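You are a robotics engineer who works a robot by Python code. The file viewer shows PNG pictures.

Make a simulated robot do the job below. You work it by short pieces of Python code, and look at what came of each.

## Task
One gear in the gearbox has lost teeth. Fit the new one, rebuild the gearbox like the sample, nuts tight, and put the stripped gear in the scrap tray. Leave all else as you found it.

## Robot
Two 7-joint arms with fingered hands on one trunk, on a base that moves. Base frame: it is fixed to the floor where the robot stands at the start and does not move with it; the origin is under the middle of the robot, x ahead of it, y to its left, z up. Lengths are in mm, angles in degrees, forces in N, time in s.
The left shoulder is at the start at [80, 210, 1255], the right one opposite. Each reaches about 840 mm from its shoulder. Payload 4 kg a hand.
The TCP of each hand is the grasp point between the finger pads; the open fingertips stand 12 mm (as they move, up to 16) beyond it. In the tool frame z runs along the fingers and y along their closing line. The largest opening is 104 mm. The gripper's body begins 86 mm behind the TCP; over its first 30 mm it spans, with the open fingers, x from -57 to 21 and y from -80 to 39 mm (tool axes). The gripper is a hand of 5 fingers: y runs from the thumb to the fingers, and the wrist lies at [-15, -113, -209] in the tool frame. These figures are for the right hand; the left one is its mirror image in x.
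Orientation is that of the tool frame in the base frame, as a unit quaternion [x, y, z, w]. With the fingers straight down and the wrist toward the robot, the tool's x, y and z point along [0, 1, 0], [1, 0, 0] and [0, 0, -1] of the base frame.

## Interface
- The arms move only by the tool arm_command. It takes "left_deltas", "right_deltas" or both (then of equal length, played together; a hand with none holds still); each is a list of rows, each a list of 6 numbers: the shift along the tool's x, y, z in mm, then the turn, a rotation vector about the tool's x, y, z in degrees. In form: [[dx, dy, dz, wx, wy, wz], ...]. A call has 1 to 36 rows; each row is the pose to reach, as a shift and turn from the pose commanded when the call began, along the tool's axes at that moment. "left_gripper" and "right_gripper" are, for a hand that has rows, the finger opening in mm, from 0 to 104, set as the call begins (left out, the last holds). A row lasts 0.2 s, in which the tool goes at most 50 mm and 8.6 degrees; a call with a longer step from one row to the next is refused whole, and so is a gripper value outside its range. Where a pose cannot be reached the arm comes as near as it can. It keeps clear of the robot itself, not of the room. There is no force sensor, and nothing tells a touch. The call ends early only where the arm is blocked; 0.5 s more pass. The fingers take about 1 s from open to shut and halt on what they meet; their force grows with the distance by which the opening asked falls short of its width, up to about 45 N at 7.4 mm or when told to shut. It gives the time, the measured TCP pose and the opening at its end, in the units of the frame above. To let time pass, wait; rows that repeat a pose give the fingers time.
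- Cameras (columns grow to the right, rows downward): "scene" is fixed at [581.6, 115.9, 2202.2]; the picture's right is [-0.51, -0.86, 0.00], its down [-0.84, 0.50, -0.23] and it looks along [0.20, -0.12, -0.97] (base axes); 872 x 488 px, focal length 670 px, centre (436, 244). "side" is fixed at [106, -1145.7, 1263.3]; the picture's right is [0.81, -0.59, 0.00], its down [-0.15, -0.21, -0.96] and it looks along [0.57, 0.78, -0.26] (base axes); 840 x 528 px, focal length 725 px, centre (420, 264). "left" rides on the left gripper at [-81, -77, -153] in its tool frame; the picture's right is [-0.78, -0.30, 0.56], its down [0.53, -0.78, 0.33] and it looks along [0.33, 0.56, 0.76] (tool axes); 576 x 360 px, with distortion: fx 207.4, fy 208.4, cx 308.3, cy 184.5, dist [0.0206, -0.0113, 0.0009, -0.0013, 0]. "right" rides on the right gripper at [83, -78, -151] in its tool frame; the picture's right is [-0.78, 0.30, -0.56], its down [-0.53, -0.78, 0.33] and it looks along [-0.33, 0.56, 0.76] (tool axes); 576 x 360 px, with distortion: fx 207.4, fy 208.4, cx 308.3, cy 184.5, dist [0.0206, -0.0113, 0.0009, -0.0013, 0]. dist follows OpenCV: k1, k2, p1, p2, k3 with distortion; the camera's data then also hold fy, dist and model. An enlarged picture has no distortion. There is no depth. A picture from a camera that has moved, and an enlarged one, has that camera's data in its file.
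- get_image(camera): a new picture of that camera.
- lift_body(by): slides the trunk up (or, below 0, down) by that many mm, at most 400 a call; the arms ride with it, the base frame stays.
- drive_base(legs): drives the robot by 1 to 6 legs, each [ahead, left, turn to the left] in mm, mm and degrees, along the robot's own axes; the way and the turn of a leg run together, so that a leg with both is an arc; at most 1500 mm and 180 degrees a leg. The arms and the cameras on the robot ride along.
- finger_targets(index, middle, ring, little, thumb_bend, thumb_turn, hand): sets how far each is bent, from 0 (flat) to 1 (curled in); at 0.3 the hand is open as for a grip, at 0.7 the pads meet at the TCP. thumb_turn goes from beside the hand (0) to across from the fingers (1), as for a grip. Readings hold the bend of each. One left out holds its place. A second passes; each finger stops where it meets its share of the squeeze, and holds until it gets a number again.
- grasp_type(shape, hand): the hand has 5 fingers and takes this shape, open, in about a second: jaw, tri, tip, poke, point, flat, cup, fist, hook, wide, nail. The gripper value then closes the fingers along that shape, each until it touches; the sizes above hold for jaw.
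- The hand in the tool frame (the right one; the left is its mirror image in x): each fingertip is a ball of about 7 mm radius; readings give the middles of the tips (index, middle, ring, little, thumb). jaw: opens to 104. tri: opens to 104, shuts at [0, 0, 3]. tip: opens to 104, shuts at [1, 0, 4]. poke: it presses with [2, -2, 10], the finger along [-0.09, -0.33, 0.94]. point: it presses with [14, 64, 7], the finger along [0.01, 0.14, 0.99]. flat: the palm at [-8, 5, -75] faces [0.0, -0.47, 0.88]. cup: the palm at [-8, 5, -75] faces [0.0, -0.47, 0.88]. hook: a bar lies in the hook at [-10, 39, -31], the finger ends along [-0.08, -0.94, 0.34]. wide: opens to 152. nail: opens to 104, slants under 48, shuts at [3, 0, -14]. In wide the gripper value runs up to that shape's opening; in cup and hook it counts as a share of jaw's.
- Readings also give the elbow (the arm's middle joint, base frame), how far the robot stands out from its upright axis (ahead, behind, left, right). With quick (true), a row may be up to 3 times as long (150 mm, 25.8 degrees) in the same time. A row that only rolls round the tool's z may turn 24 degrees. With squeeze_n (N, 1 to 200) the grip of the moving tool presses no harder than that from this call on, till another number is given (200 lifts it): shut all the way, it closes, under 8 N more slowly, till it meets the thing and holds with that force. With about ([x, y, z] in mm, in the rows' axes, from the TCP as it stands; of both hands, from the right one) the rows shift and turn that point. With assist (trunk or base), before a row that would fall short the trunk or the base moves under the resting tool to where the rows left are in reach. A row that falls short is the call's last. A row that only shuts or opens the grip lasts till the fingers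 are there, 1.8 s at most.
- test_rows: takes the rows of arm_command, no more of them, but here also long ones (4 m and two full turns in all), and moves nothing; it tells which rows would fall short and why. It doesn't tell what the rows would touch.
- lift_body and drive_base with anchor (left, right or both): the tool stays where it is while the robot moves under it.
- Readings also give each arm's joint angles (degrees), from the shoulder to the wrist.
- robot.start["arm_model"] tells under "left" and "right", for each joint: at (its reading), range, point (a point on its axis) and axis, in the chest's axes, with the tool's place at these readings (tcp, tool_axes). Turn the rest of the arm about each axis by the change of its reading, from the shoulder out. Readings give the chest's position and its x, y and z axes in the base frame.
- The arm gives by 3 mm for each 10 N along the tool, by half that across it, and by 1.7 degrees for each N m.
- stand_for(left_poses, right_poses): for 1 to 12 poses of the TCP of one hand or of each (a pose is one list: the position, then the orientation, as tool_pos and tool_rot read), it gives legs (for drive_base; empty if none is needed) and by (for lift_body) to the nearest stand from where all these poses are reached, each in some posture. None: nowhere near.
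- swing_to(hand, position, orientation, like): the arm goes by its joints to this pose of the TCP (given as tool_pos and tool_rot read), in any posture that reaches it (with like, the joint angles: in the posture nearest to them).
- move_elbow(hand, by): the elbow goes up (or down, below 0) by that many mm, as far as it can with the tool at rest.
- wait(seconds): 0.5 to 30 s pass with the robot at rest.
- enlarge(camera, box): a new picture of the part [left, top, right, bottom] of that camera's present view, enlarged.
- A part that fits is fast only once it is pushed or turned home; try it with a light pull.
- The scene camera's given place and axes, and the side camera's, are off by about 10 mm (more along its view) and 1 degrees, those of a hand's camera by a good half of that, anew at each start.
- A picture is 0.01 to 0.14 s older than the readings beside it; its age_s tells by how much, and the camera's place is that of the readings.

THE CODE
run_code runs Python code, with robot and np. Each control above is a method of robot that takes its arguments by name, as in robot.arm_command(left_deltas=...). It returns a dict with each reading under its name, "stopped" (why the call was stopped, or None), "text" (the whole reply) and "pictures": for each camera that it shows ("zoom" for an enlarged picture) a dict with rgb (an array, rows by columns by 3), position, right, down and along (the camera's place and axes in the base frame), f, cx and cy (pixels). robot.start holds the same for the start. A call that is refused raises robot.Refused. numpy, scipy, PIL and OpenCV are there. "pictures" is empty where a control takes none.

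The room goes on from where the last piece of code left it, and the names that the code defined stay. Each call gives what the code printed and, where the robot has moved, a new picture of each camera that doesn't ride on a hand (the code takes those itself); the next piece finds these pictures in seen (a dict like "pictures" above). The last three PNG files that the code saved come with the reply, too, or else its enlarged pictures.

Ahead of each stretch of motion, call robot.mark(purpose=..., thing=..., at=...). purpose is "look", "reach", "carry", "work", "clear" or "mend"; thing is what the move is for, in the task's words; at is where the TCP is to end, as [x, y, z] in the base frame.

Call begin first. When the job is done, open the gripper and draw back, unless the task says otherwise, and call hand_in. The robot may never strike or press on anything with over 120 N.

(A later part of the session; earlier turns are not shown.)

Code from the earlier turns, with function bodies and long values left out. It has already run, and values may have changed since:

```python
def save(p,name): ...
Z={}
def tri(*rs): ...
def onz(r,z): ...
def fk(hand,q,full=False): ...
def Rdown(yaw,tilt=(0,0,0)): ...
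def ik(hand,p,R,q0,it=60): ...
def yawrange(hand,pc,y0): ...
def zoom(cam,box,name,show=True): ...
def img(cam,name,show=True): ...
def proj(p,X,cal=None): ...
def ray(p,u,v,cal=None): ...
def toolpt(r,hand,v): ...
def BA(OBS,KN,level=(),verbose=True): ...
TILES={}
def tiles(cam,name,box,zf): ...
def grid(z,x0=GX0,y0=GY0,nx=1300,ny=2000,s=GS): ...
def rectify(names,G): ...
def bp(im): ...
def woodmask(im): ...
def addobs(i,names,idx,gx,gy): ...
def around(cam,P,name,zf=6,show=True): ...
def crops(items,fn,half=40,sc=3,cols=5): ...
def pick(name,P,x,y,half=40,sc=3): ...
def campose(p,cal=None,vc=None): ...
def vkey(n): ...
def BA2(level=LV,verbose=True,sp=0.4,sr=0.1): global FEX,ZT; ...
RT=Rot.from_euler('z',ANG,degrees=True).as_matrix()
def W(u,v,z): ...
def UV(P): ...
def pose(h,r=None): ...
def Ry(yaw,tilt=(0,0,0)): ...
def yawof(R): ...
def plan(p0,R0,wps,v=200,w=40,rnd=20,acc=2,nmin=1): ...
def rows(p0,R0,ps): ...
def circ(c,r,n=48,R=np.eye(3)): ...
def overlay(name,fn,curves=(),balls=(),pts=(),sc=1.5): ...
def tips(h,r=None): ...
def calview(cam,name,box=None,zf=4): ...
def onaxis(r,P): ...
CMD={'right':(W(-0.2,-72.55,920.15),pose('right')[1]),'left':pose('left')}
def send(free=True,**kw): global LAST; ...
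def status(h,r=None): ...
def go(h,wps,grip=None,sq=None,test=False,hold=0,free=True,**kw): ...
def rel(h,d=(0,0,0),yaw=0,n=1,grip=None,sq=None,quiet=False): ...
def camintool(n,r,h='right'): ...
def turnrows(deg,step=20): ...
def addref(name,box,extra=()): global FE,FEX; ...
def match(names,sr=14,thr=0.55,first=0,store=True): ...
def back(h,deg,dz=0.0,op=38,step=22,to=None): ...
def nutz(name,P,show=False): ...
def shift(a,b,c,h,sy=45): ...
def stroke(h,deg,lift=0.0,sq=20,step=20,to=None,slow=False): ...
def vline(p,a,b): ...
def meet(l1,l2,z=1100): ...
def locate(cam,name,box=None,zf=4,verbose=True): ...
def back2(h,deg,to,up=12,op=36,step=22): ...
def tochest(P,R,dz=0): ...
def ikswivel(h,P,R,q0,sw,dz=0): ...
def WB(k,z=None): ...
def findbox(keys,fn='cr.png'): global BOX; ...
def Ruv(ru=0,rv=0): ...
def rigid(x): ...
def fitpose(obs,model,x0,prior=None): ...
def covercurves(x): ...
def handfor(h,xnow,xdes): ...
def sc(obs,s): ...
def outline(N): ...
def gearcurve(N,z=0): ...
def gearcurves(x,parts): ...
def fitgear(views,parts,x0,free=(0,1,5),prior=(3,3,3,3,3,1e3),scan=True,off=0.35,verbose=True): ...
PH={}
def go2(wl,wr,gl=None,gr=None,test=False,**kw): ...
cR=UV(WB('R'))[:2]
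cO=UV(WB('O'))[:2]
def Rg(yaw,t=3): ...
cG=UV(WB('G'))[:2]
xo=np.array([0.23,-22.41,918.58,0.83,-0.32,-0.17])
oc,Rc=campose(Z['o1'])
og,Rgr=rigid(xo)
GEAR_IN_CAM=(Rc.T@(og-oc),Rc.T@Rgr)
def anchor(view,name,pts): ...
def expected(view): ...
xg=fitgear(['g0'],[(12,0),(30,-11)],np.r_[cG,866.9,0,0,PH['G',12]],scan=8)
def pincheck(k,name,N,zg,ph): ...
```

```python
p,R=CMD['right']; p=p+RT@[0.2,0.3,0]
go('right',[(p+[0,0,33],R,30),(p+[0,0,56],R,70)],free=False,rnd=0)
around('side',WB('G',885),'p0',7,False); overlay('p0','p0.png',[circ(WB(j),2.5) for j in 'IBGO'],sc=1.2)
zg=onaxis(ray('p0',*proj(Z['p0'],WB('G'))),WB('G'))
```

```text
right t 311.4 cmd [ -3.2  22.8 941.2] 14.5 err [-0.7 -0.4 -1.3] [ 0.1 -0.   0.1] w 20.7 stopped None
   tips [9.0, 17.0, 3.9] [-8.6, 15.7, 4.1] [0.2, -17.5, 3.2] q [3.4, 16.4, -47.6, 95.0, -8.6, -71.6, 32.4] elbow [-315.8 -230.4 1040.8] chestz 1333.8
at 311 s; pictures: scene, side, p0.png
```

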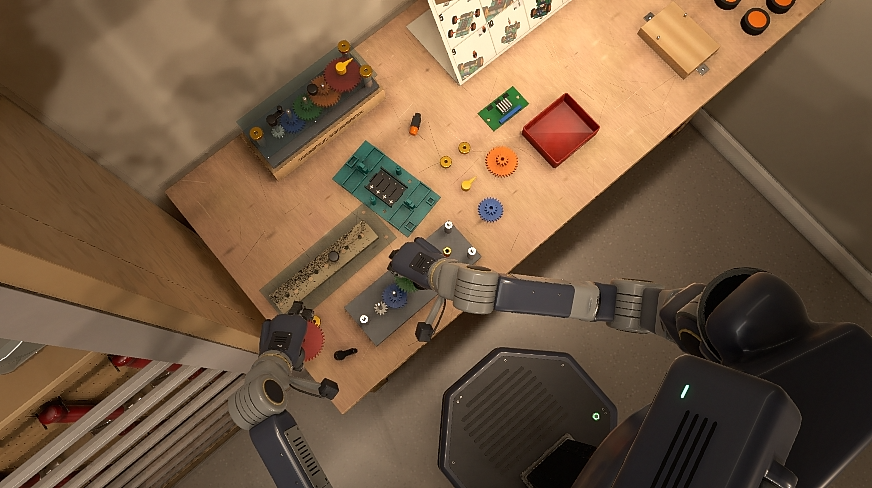

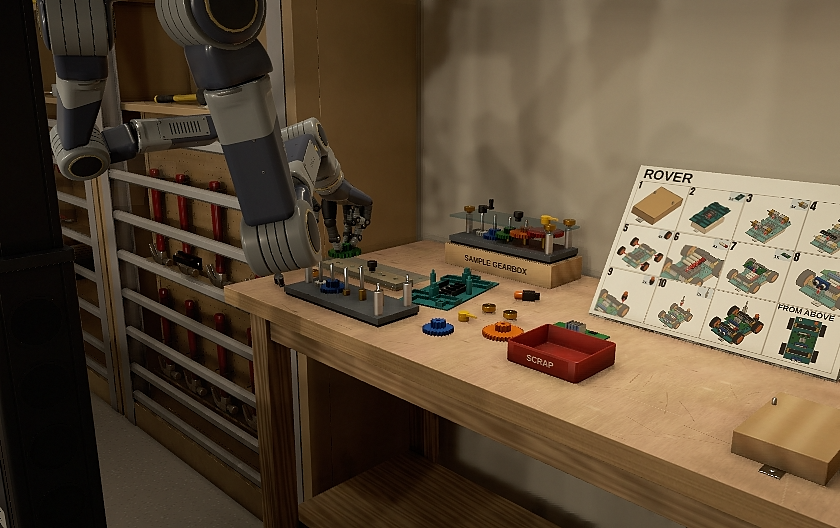

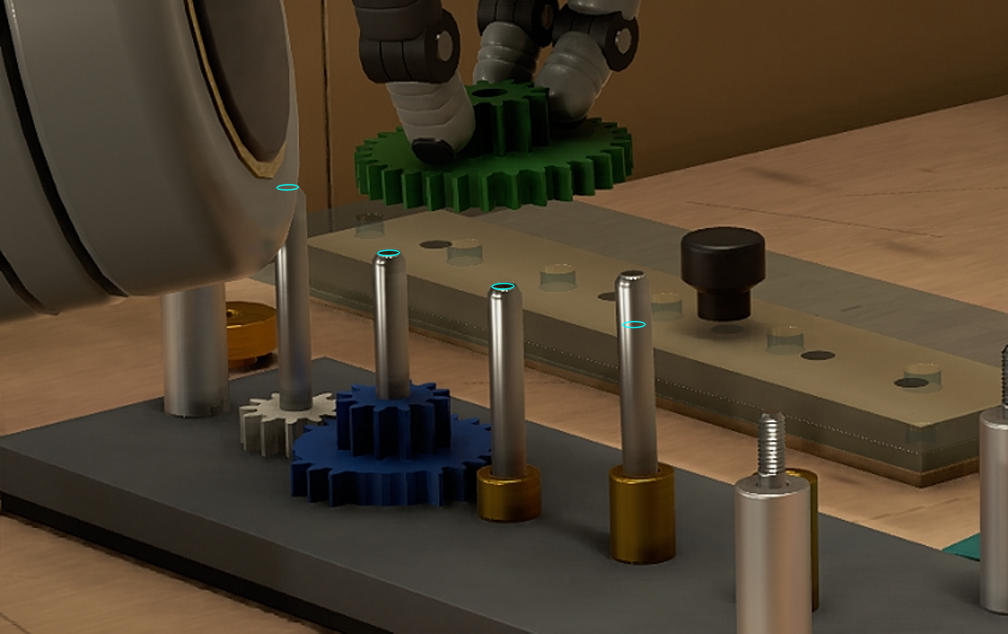

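```python
go('right',[(W(-5,-150,945),Rg(14.5)),(W(-10,-280,915),Rg(14.5)),(W(-12,-300,872),Rg(14.5),150),(W(-12,-300,840.2),Rg(14.5),70)],rnd=25,v=220)
around('side',W(-10,-300,835),'a',8,False)
x=np.array([-10.3,-299.7,838.3,0,0,0]); overlay('a','a.png',gearcurves(x,[(12,0),(30,-11)]),sc=1.0)
around('scene',WB((0,-45,860)),'p1',12,False)
overlay('p1','p1.png',[circ(WB('O',z),r) for z,r in ((903.5,2.5),(857.9,7.5),(857.9,4))]+[circ(WB('R',867.9),7.5),circ(WB('R',867.9),4),circ(WB('R',836.9),4),circ(WB('G',847.9),7.5),circ(WB('G'),2.5)],sc=1.5)
```

```text
right t 314.3 cmd [ -12.2 -299.8  840.5] 14.4 err [-0.8  0.9  1.2] [-0.2 -0.1 -0.1] w 20.2 stopped None
   tips [9.0, 17.0, 3.9] [-8.6, 15.7, 4.1] [0.2, -17.5, 3.2] q [42.1, 1.4, -14.8, 86.7, 30.2, -59.6, -50.6] elbow [-394.7 -206.6 1032.4] chestz 1333.5
at 314 s; pictures: scene, side, a.png, p1.png
```

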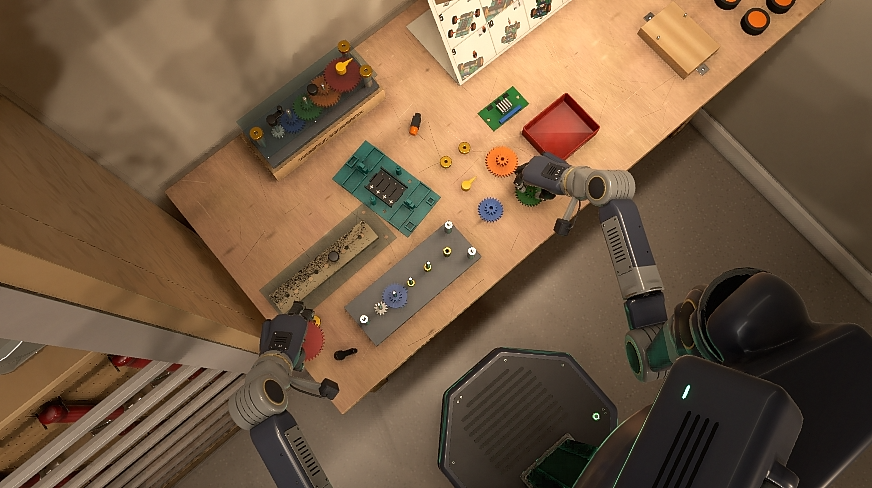

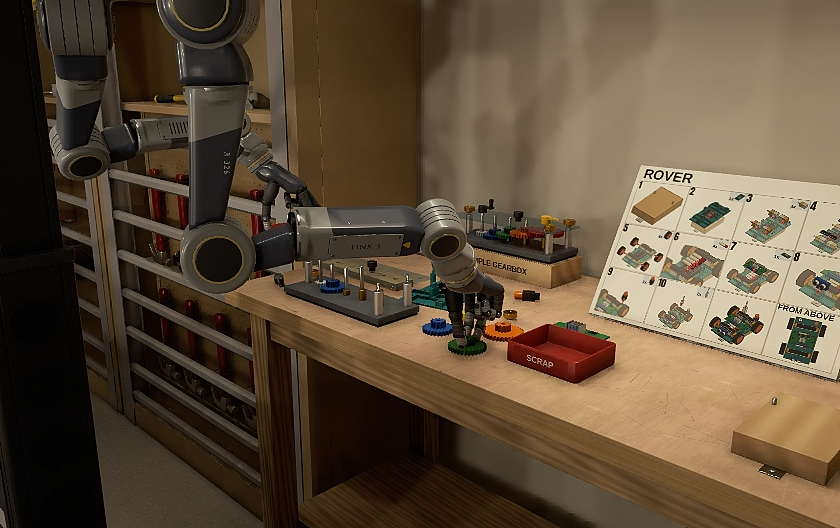

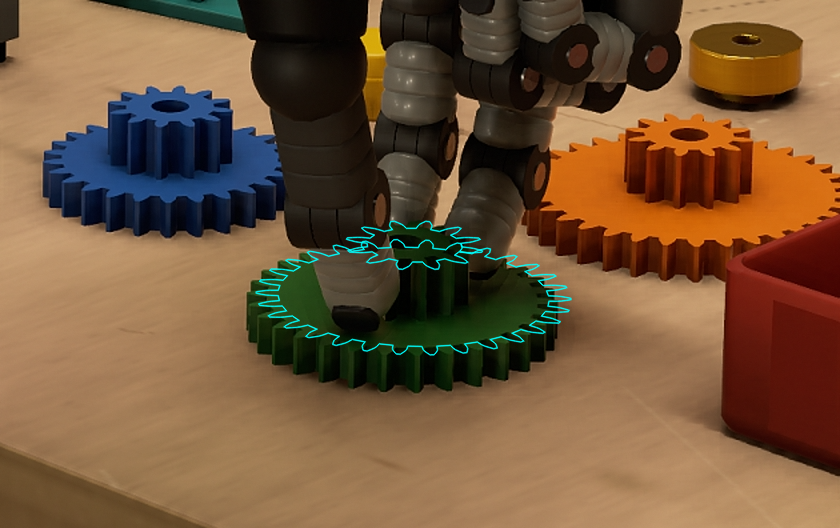

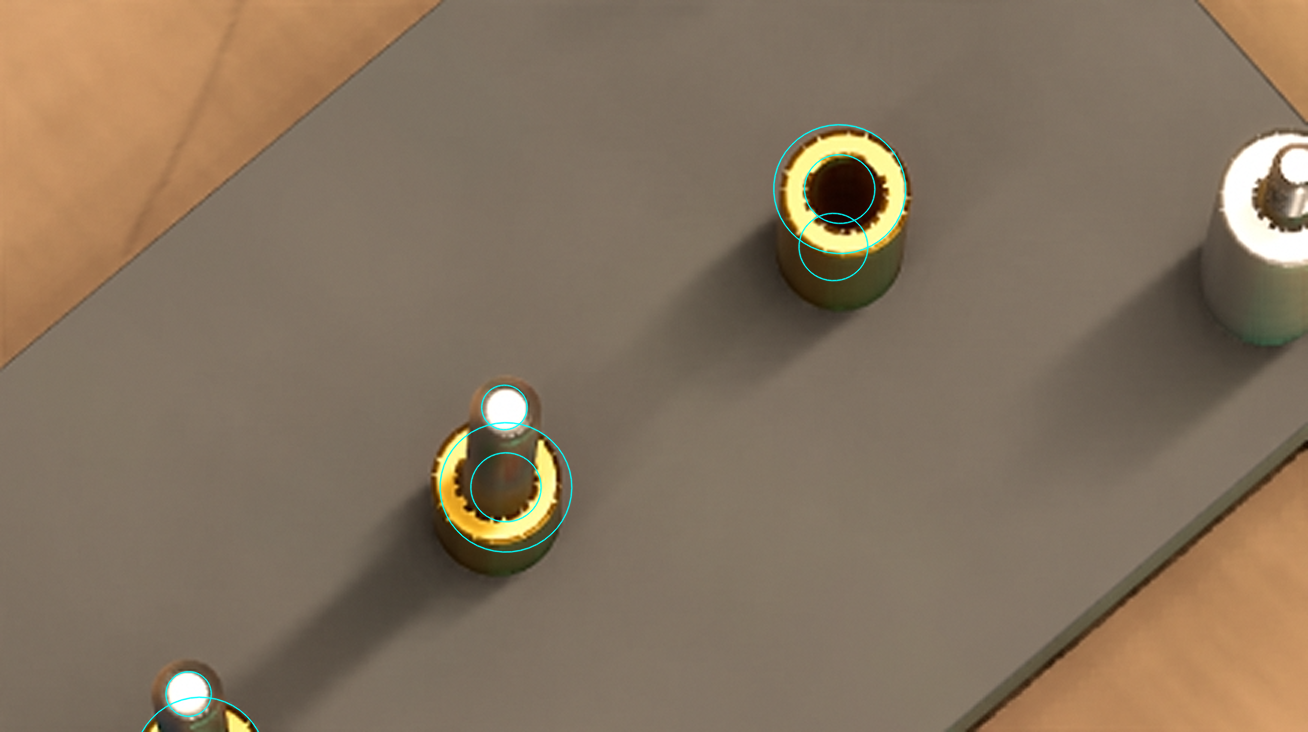

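```python
print('O sleeve',UV(onz(ray('p1',496/1.5,480/1.5),857.9)),'R sleeve',UV(onz(ray('p1',846/1.5,194/1.5),867.9)),'pin top',UV(onz(ray('p1',506/1.5,409/1.5),903.5)),cO,cR)
robot.mark(purpose='clear',thing='green gear',at=W(-12,-300,885).tolist())
rel('right',grip=36,quiet=True)
robot.mark(purpose='mend',thing='pin of the orange gear',at=W(*cO,857).tolist())
tg=cO+[-1.9,-0.3]
go('right',[(W(-12,-300,890),Rg(12),150),(W(-5,-150,945),Ry(5)),(W(tg[0],tg[1]-6,945),Ry(0)),(W(*tg,915),Ry(0),110),(W(*tg,857),Ry(0),70)],rnd=15,v=220)
locate('right','R16'); print('expected centre',expected('R16'),cO)
around('right',WB('O',860),'b',4,False); Z['b']['view']='R16'; overlay('b','b.png',[circ(WB('O',857.9),7.5),circ(WB('G'),2.5)],tips('right'),sc=1.5)
around('side',WB('O',875),'p0',8,False); overlay('p0','p0.png',[circ(WB(j),2.5) for j in 'GO'],tips('right'),sc=1.2)
```

```text
O sleeve [  0.6 -22.2 857.9] R sleeve [ -1.4 -72.7 867.9] pin top [ -1.  -22.5 903.5] [ -0.7 -22.5] [ -0.5 -72.5]
right t 319.3 cmd [ -3.1 -22.9 857.2] -0.1 err [-1.7 -0.2  0.9] [ 0.2 -0.3 -0.1] w 34.7 stopped None
   tips [9.1, 25.2, 4.2] [-9.3, 24.6, 3.9] [0.9, -26.9, 3.9] q [8.0, 10.3, -48.0, 85.1, -17.7, -63.9, 45.4] elbow [-345.5 -235.6 1034.6] chestz 1334.4
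R16_0 39 [-1.  -3.4] [0.6 0.4]
R16 n 39 corr [-1.19, -0.21, -0.78, -0.04, 0.04, -0.06] med 0.037
expected centre (array([ -1.9, -23.1, 856.1]), array([1. , 2.1])) [ -0.7 -22.5]
at 319 s; pictures: scene, side, b.png, p0.png
```

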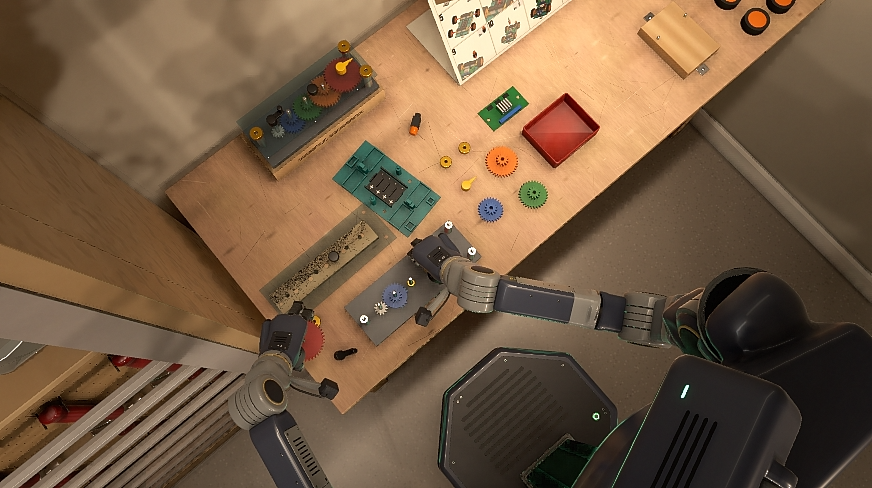

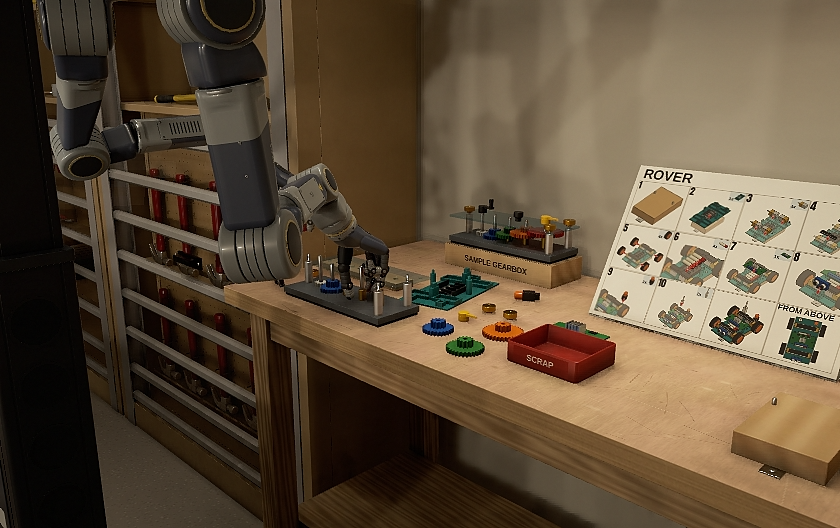

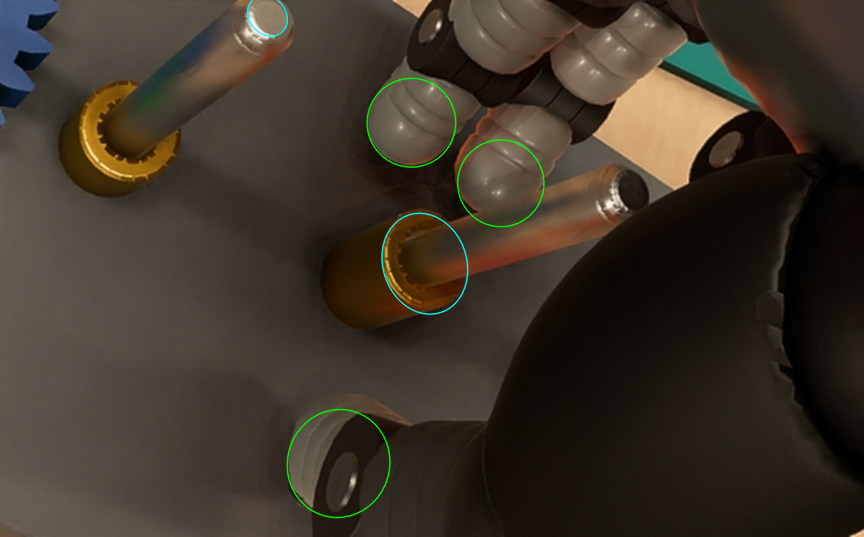

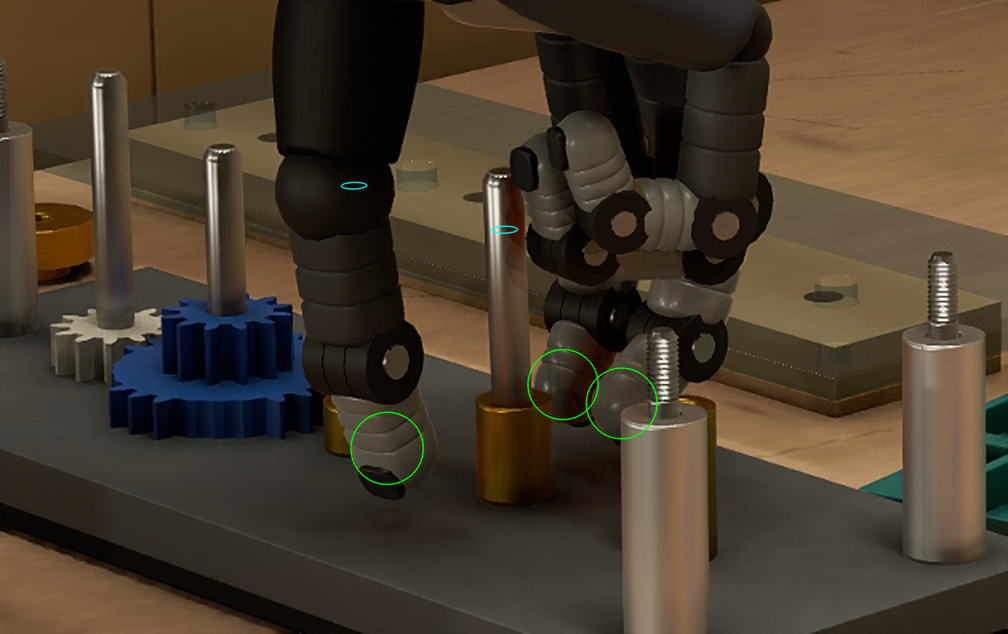

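```python
rel('right',(0.3,0.5,-3),n=2,grip=24,quiet=True)
rel('right',grip=10,sq=4)
around('side',WB('O',875),'p0',8,False); overlay('p0','p0.png',[circ(WB(j),2.5) for j in 'GO'],tips('right'),sc=1.2)
around('right',WB('O',860),'b',4)
```

```text
right t 321.5 cmd [ -2.8 -22.4 854.2] -0.1 err [1.8 0.6 0.7] [ 0.1 -0.1 -0.1] w 12.3 stopped None
   tips [9.0, 12.1, 3.8] [-8.8, 11.2, 4.1] [0.6, -12.0, 2.1] q [7.7, 10.7, -48.1, 84.3, -17.7, -63.5, 45.9] elbow [-344.6 -232.7 1034.9] chestz 1334.4
at 322 s; pictures: scene, side, p0.png, b.png
```

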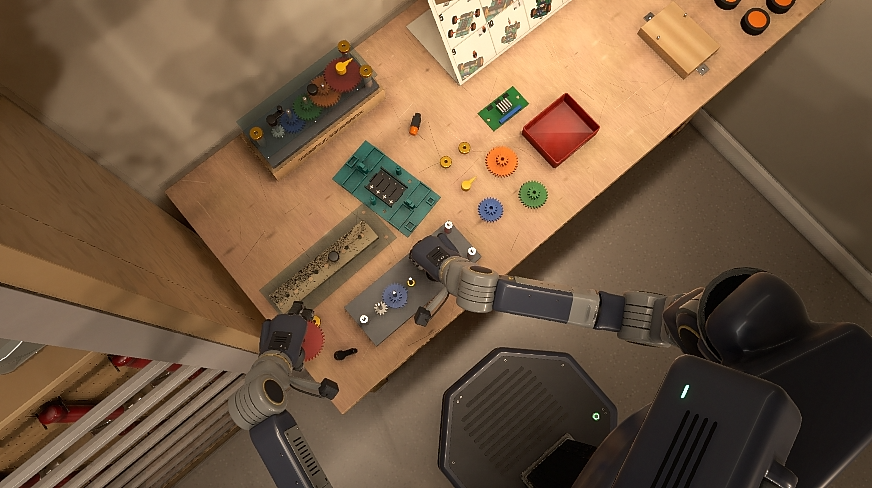

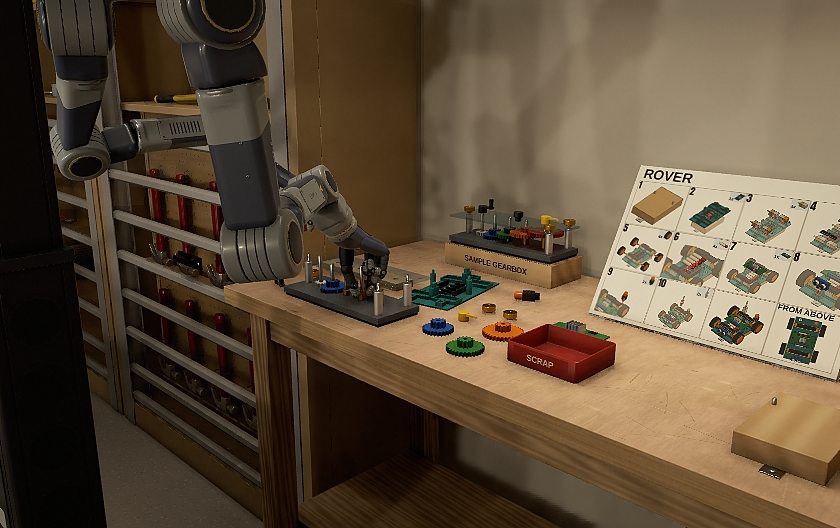

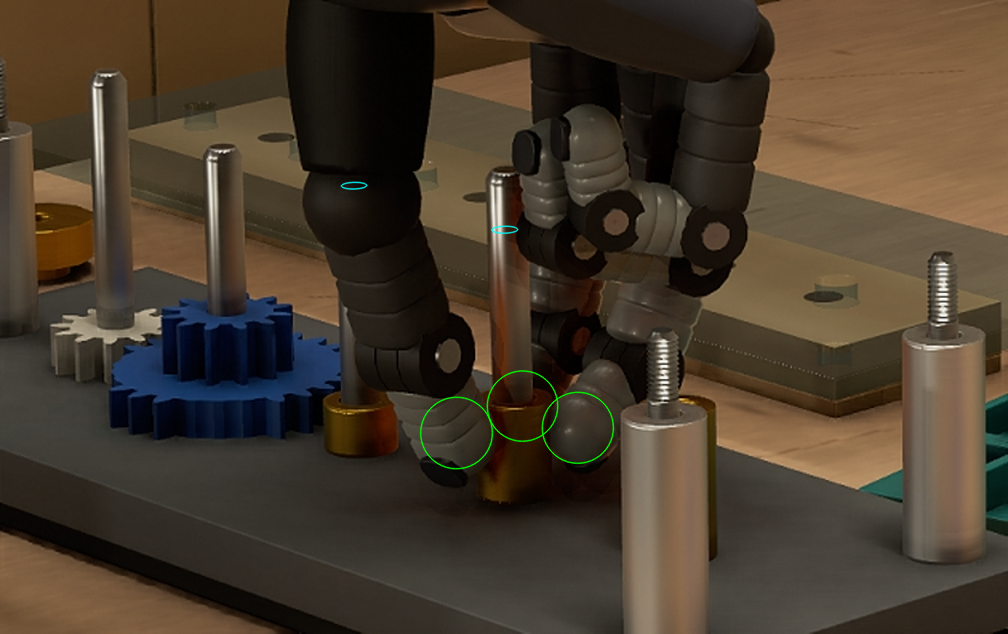

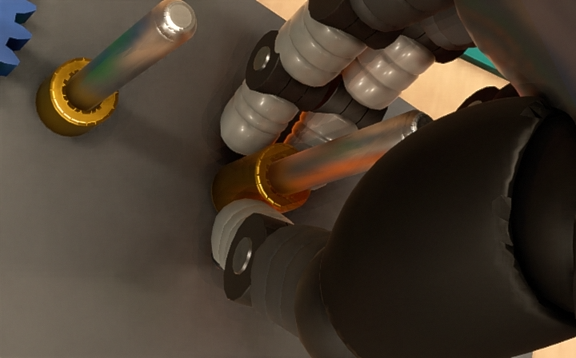

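```python
locate('right','R17'); Z['b']['view']='R17'
print('sleeve',UV(onz(ray('b',284,176),857.9)),'G top',UV(onz(ray('b',179,15),892)),cO,cG)
rel('right',(-2.0,-0.2,0),n=3)
around('side',WB('O',875),'p0',8,False); overlay('p0','p0.png',[circ(WB(j),2.5) for j in 'GO']+[circ(WB('O',836.9),7.5)],sc=1.2)
around('right',WB('O',860),'b',4)
```

```text
R17_0 39 [-0.1 -1. ] [0.3 0.5]
R17 n 39 corr [-0.3, -0.16, -0.22, 0.06, 0.02, -0.02] med 0.033
sleeve [  0.4 -22.  857.9] G top [ -0.9  23.6 892. ] [ -0.7 -22.5] [-1.  23.5]
right t 322.3 cmd [ -4.8 -22.6 854.2] -0.1 err [ 2.6  0.2 -0.6] [ 0.1 -0.1 -0.1] w 11.2 stopped None
   tips [7.9, 11.0, 4.2] [-7.5, 12.0, 4.4] [0.6, -12.0, 2.1] q [7.9, 10.2, -48.0, 84.5, -18.0, -63.4, 45.7] elbow [-348.8 -232.5 1039.2] chestz 1334.4
at 322 s; pictures: scene, side, p0.png, b.png
```

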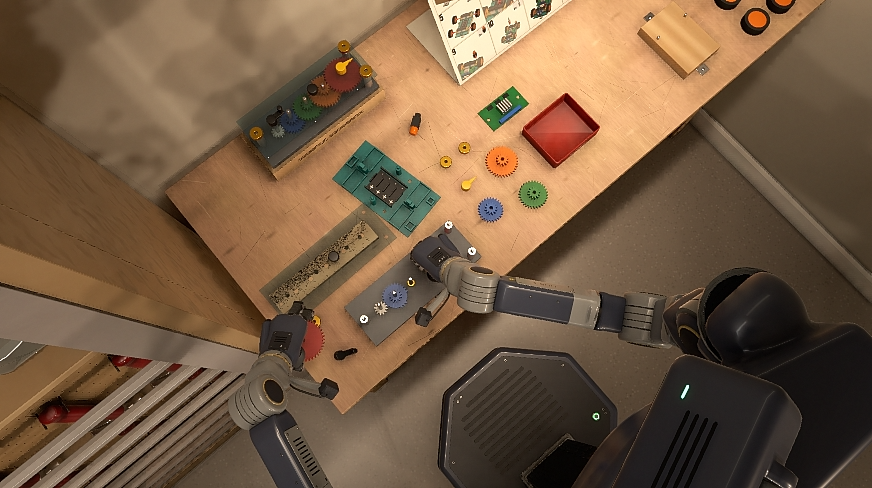

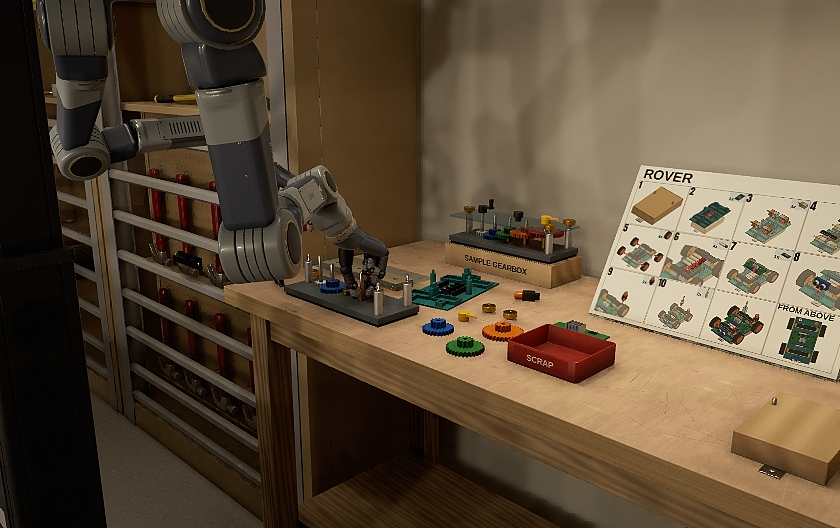

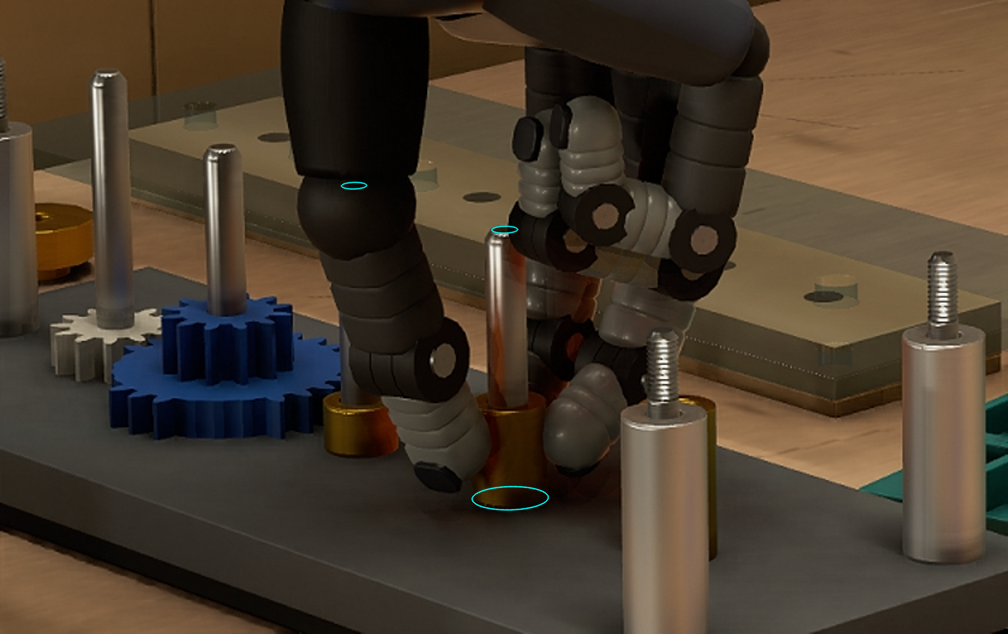

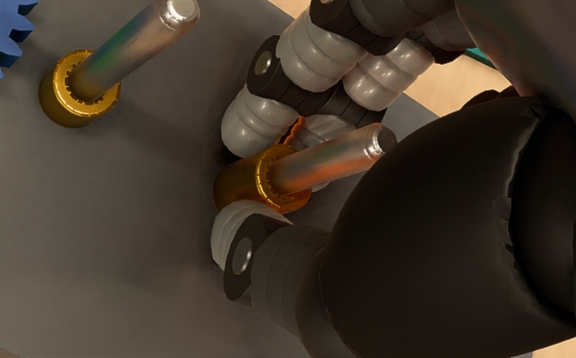

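```python
robot.mark(purpose='clear',thing='pin of the orange gear',at=W(*cO,915).tolist())
rel('right',grip=38,quiet=True)
cB=UV(WB('B'))[:2]
CMD['right']=(CMD['right'][0]+RT@[1.5,0,0],CMD['right'][1])
robot.mark(purpose='reach',thing='stripped gear',at=W(*cB,859).tolist())
tg=cB+[-2.0,-0.7]
go('right',[(W(-3,-22.6,922),Ry(2),120),(W(*tg,925),Rg(20.5),150),(W(*tg,859.3),Rg(20.5),70)],rnd=15)
x=pincheck('B','R18',26,856.9,5.5)
```

```text
right t 326.7 cmd [ -3.2  65.  859.3] 20.4 err [-0.   0.6  0. ] [-0.   0.2 -0.1] w 37.7 stopped None
   tips [8.5, 25.9, 4.3] [-8.2, 26.0, 4.3] [0.0, -26.8, 3.4] q [-0.1, 18.2, -52.1, 78.4, -8.5, -56.1, 37.3] elbow [-303.5 -230.6 1047.1] chestz 1334.0
R18_0 102 [-0.1  0.2] [0.2 0.4]
gear [(12, 0), (26, -11)] [-1.41, 65.61, 856.9, 0.0, 0.0, 5.48] score 0.584
free gear would sit at (array([ -2.7,  65.7, 857.2]), array([ 1.1, -0. ])) pin at [ -1.2  65.5 892. ]
at 327 s; pictures: scene, side, g0.png, p0.png
```

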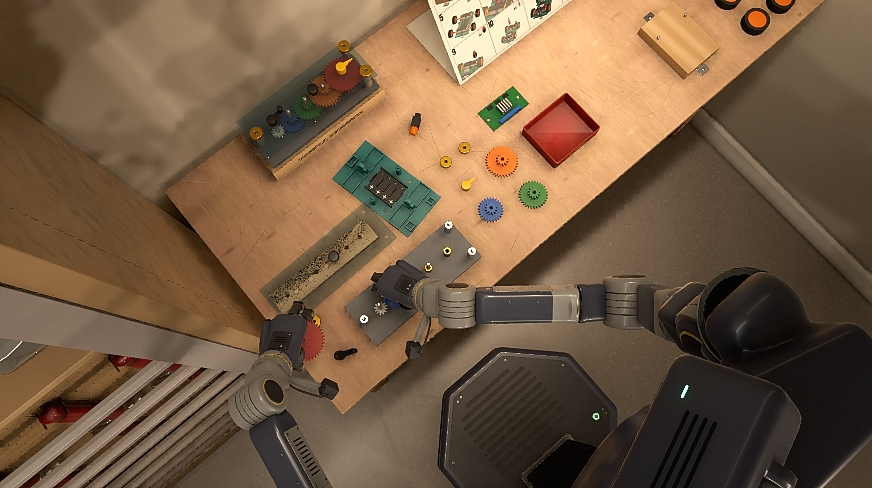

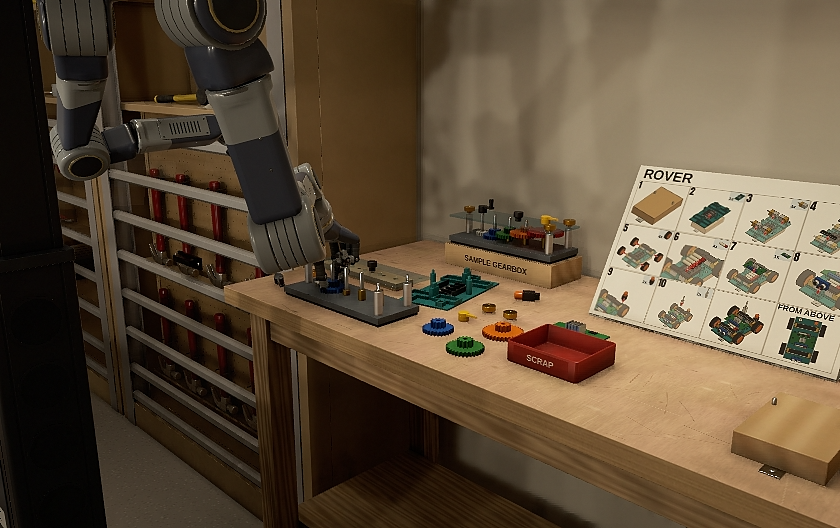

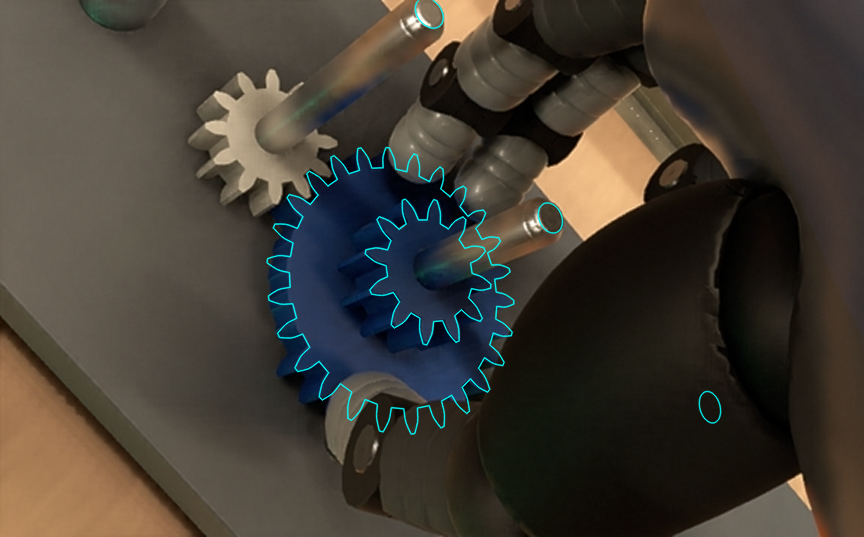

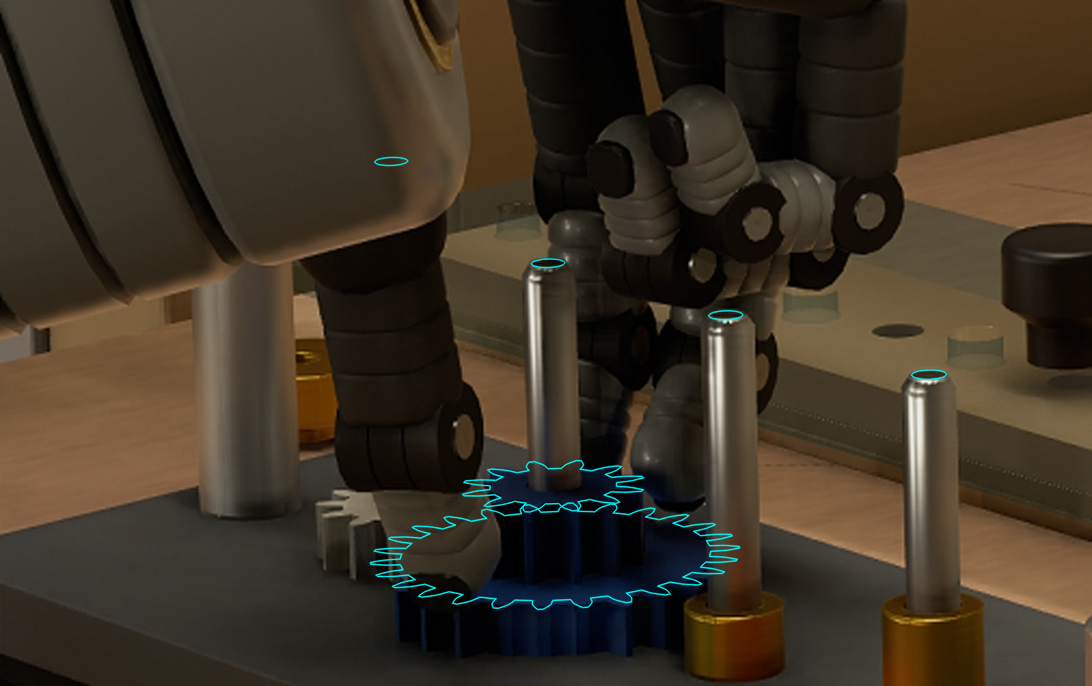

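```python
rel('right',(1.1,-0.2,0),n=2,grip=20.5,sq=20)
robot.mark(purpose='carry',thing='stripped gear',at=W(62,-450,846).tolist())
rel('right',(0,0,10),n=4)
x=pincheck('B','R19',26,866.9,5.5)
```

```text
right t 328.2 cmd [ -2.1  64.8 859.3] 20.4 err [-1.9 -1.3 -0.9] [ 0.1  0.5 -0.1] w 23.6 stopped None
   tips [7.9, 17.1, 4.0] [-9.0, 16.8, 2.6] [-0.2, -22.2, 2.9] q [0.0, 18.3, -52.0, 78.2, -8.2, -56.1, 37.2] elbow [-303.  -227.8 1045.7] chestz 1334.0
right t 329.6 cmd [ -2.1  64.8 869.3] 20.4 err [-2.5 -0.4 -1.6] [ 0.   0.4 -0.1] w 23.7 stopped None
   tips [8.0, 17.9, 2.9] [-10.7, 16.3, 1.7] [-0.2, -22.2, 2.9] q [-0.1, 18.6, -51.8, 79.8, -7.7, -58.0, 36.7] elbow [-301.3 -229.5 1047.2] chestz 1334.0
R19_0 114 [-0.5 -1.5] [0.2 0.3]
gear [(12, 0), (26, -11)] [-0.97, 66.04, 866.9, 0.0, 0.0, 3.84] score 0.52
free gear would sit at (array([ -2.6,  65.5, 866.3]), array([1. , 0.2])) pin at [ -1.2  65.5 892. ]
at 330 s; pictures: scene, side, g0.png, p0.png
```

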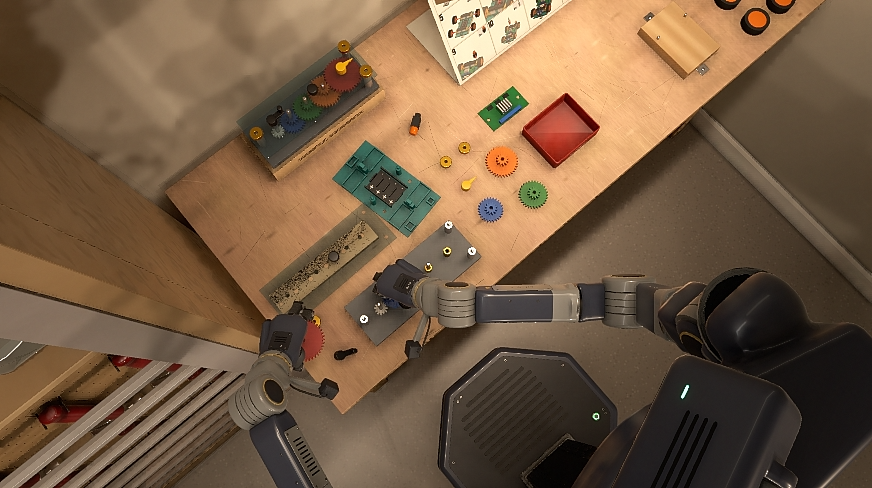

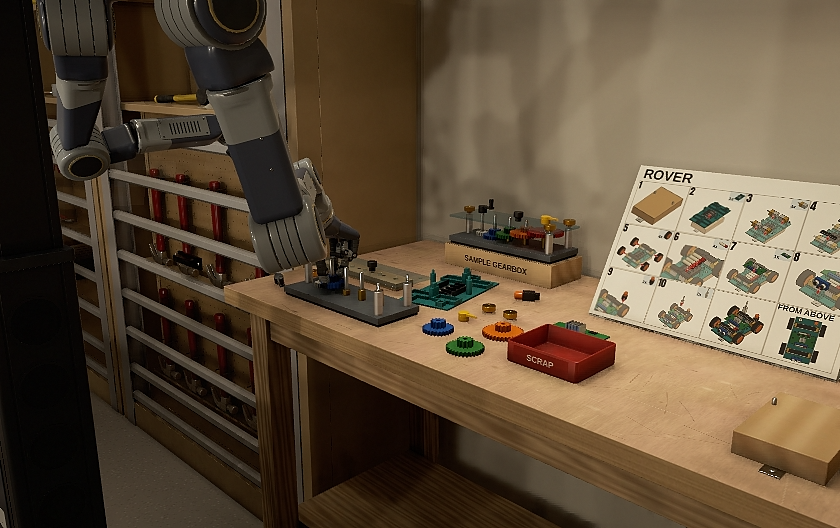

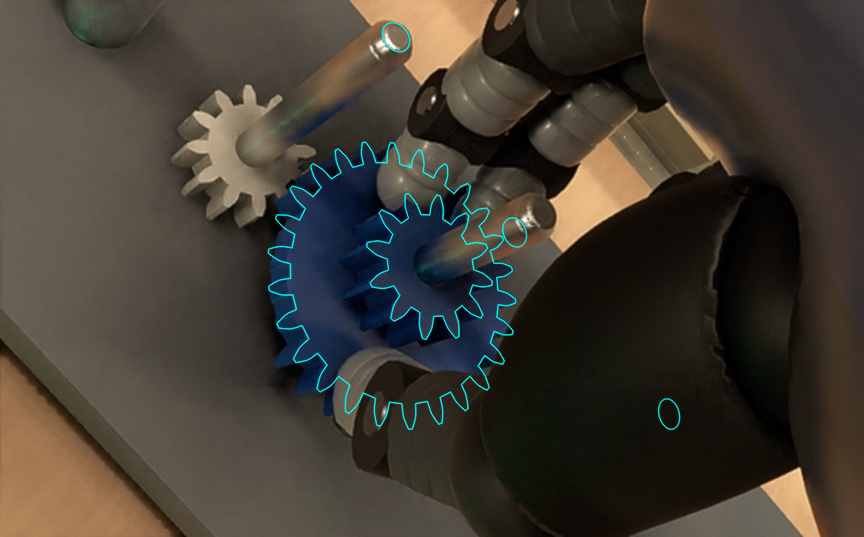

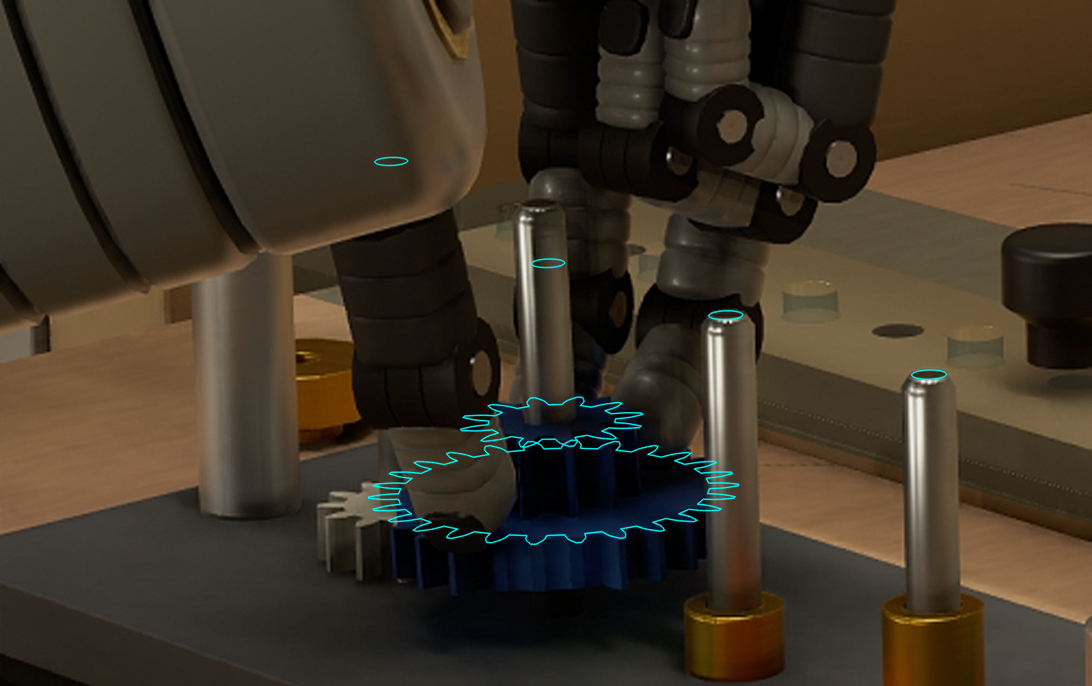

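```python
robot.mark(purpose='mend',thing='stripped gear',at=W(*cB,859.5).tolist())
rel('right',(0.3,0,-9),n=3)
rel('right',grip=30,quiet=True)
rel('right',(0,0,3),n=2,quiet=True)
rel('right',grip=25.5,quiet=True)
rel('right',(0,0,-3.3),n=2)
x=pincheck('B','R20',26,856.9,5.5)
```

```text
right t 330.6 cmd [ -1.8  64.8 860.3] 20.4 err [-1.5 -0.6  5.5] [ 0.4  0.1 -0.2] w 23.6 stopped None
   tips [8.0, 16.2, 3.3] [-10.2, 16.0, 2.0] [-1.3, -23.5, 3.2] q [0.0, 18.4, -51.7, 78.9, -8.0, -56.5, 36.8] elbow [-301.1 -228.9 1047.5] chestz 1334.4
right t 334.4 cmd [ -1.8  64.8 860. ] 20.4 err [0.1 1.1 3.4] [ 0.3 -0.  -0.2] w 26.8 stopped None
   tips [9.0, 25.6, 5.4] [-8.1, 18.4, 3.3] [0.5, -24.3, 3.4] q [-0.1, 18.3, -51.7, 78.7, -8.2, -56.2, 36.9] elbow [-300.8 -227.3 1046.4] chestz 1334.4
R20_0 114 [-0.9 -1.5] [0.2 0.3]
gear [(12, 0), (26, -11)] [0.34, 64.33, 856.9, 0.0, 0.0, 7.18] score 0.383
free gear would sit at (array([ -0.8,  65.7, 860.9]), array([ 1.3, -0.3])) pin at [ -1.2  65.5 892. ]
at 334 s; pictures: scene, side, g0.png, p0.png
```

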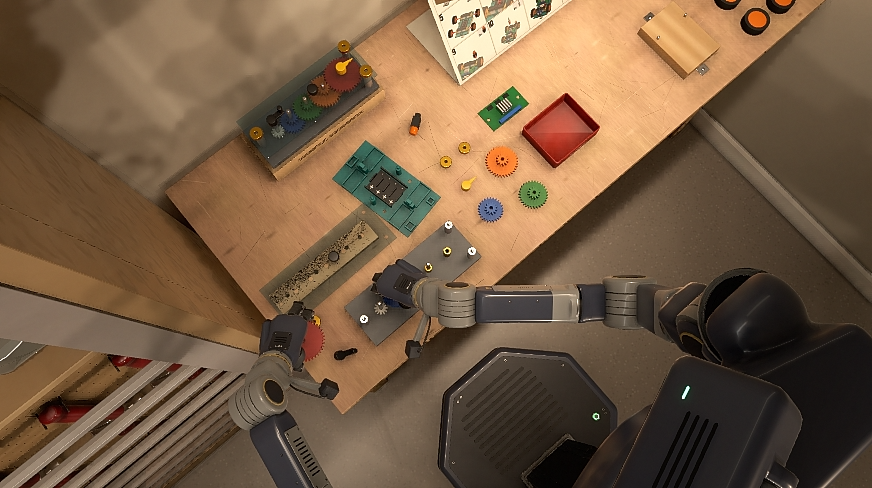

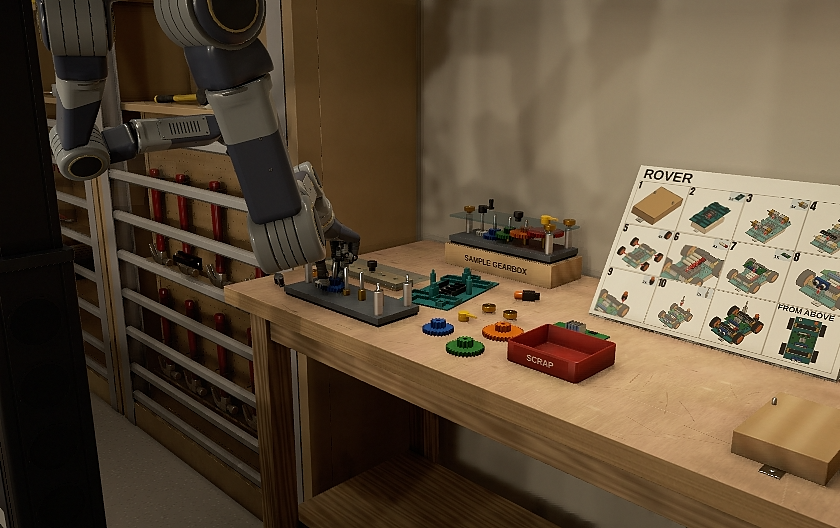

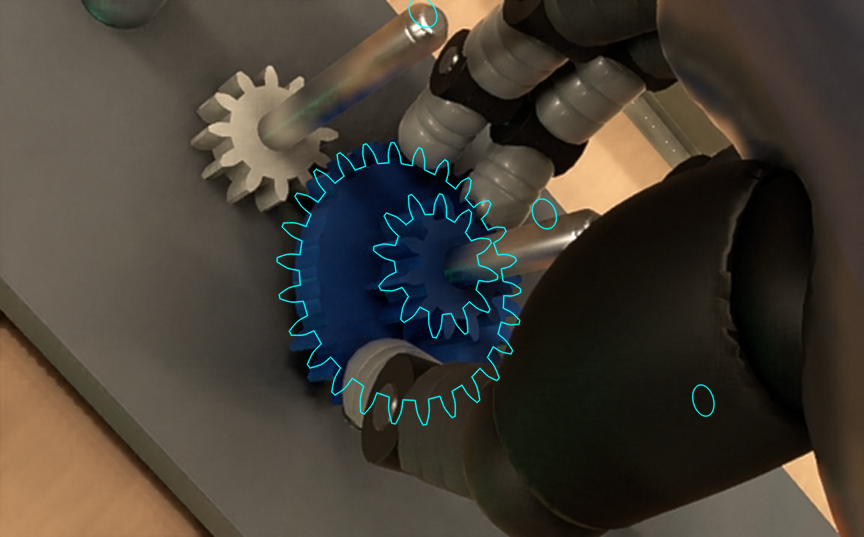

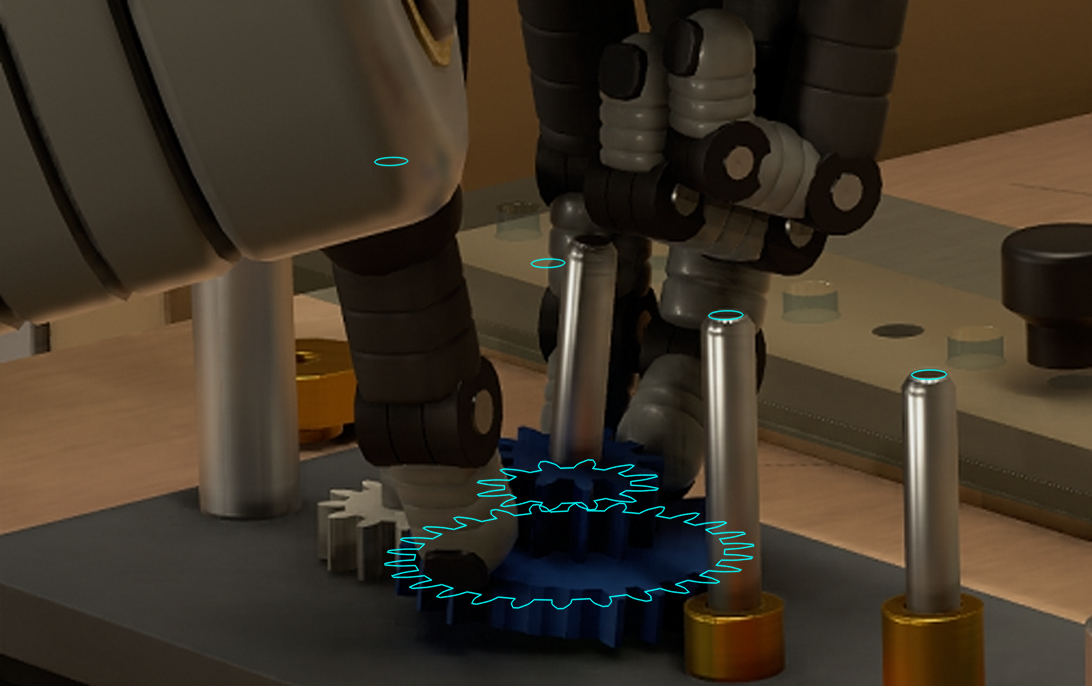

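```python
rel('right',(0,0,11),n=4,grip=31)
x=pincheck('B','R21',26,864.9,4)
```

```text
right t 335.6 cmd [ -1.8  64.8 871. ] 20.4 err [-0.9 -1.  -0.8] [ 0.   0.4 -0.2] w 33.3 stopped None
   tips [8.3, 22.9, 4.2] [-8.3, 23.4, 4.2] [-0.1, -23.7, 1.9] q [0.1, 18.4, -51.4, 80.3, -7.8, -58.0, 36.1] elbow [-303.1 -224.3 1044.2] chestz 1333.2
R21_0 114 [-1.3 -2.8] [0.5 0.7]
gear [(12, 0), (26, -11)] [-2.45, 63.97, 864.9, 0.0, 0.0, 0.78] score 0.4
free gear would sit at (array([ -1.1,  64.1, 868.8]), array([ 1.1, -0.1])) pin at [ -1.2  65.5 892. ]
at 336 s; pictures: scene, side, g0.png, p0.png
```

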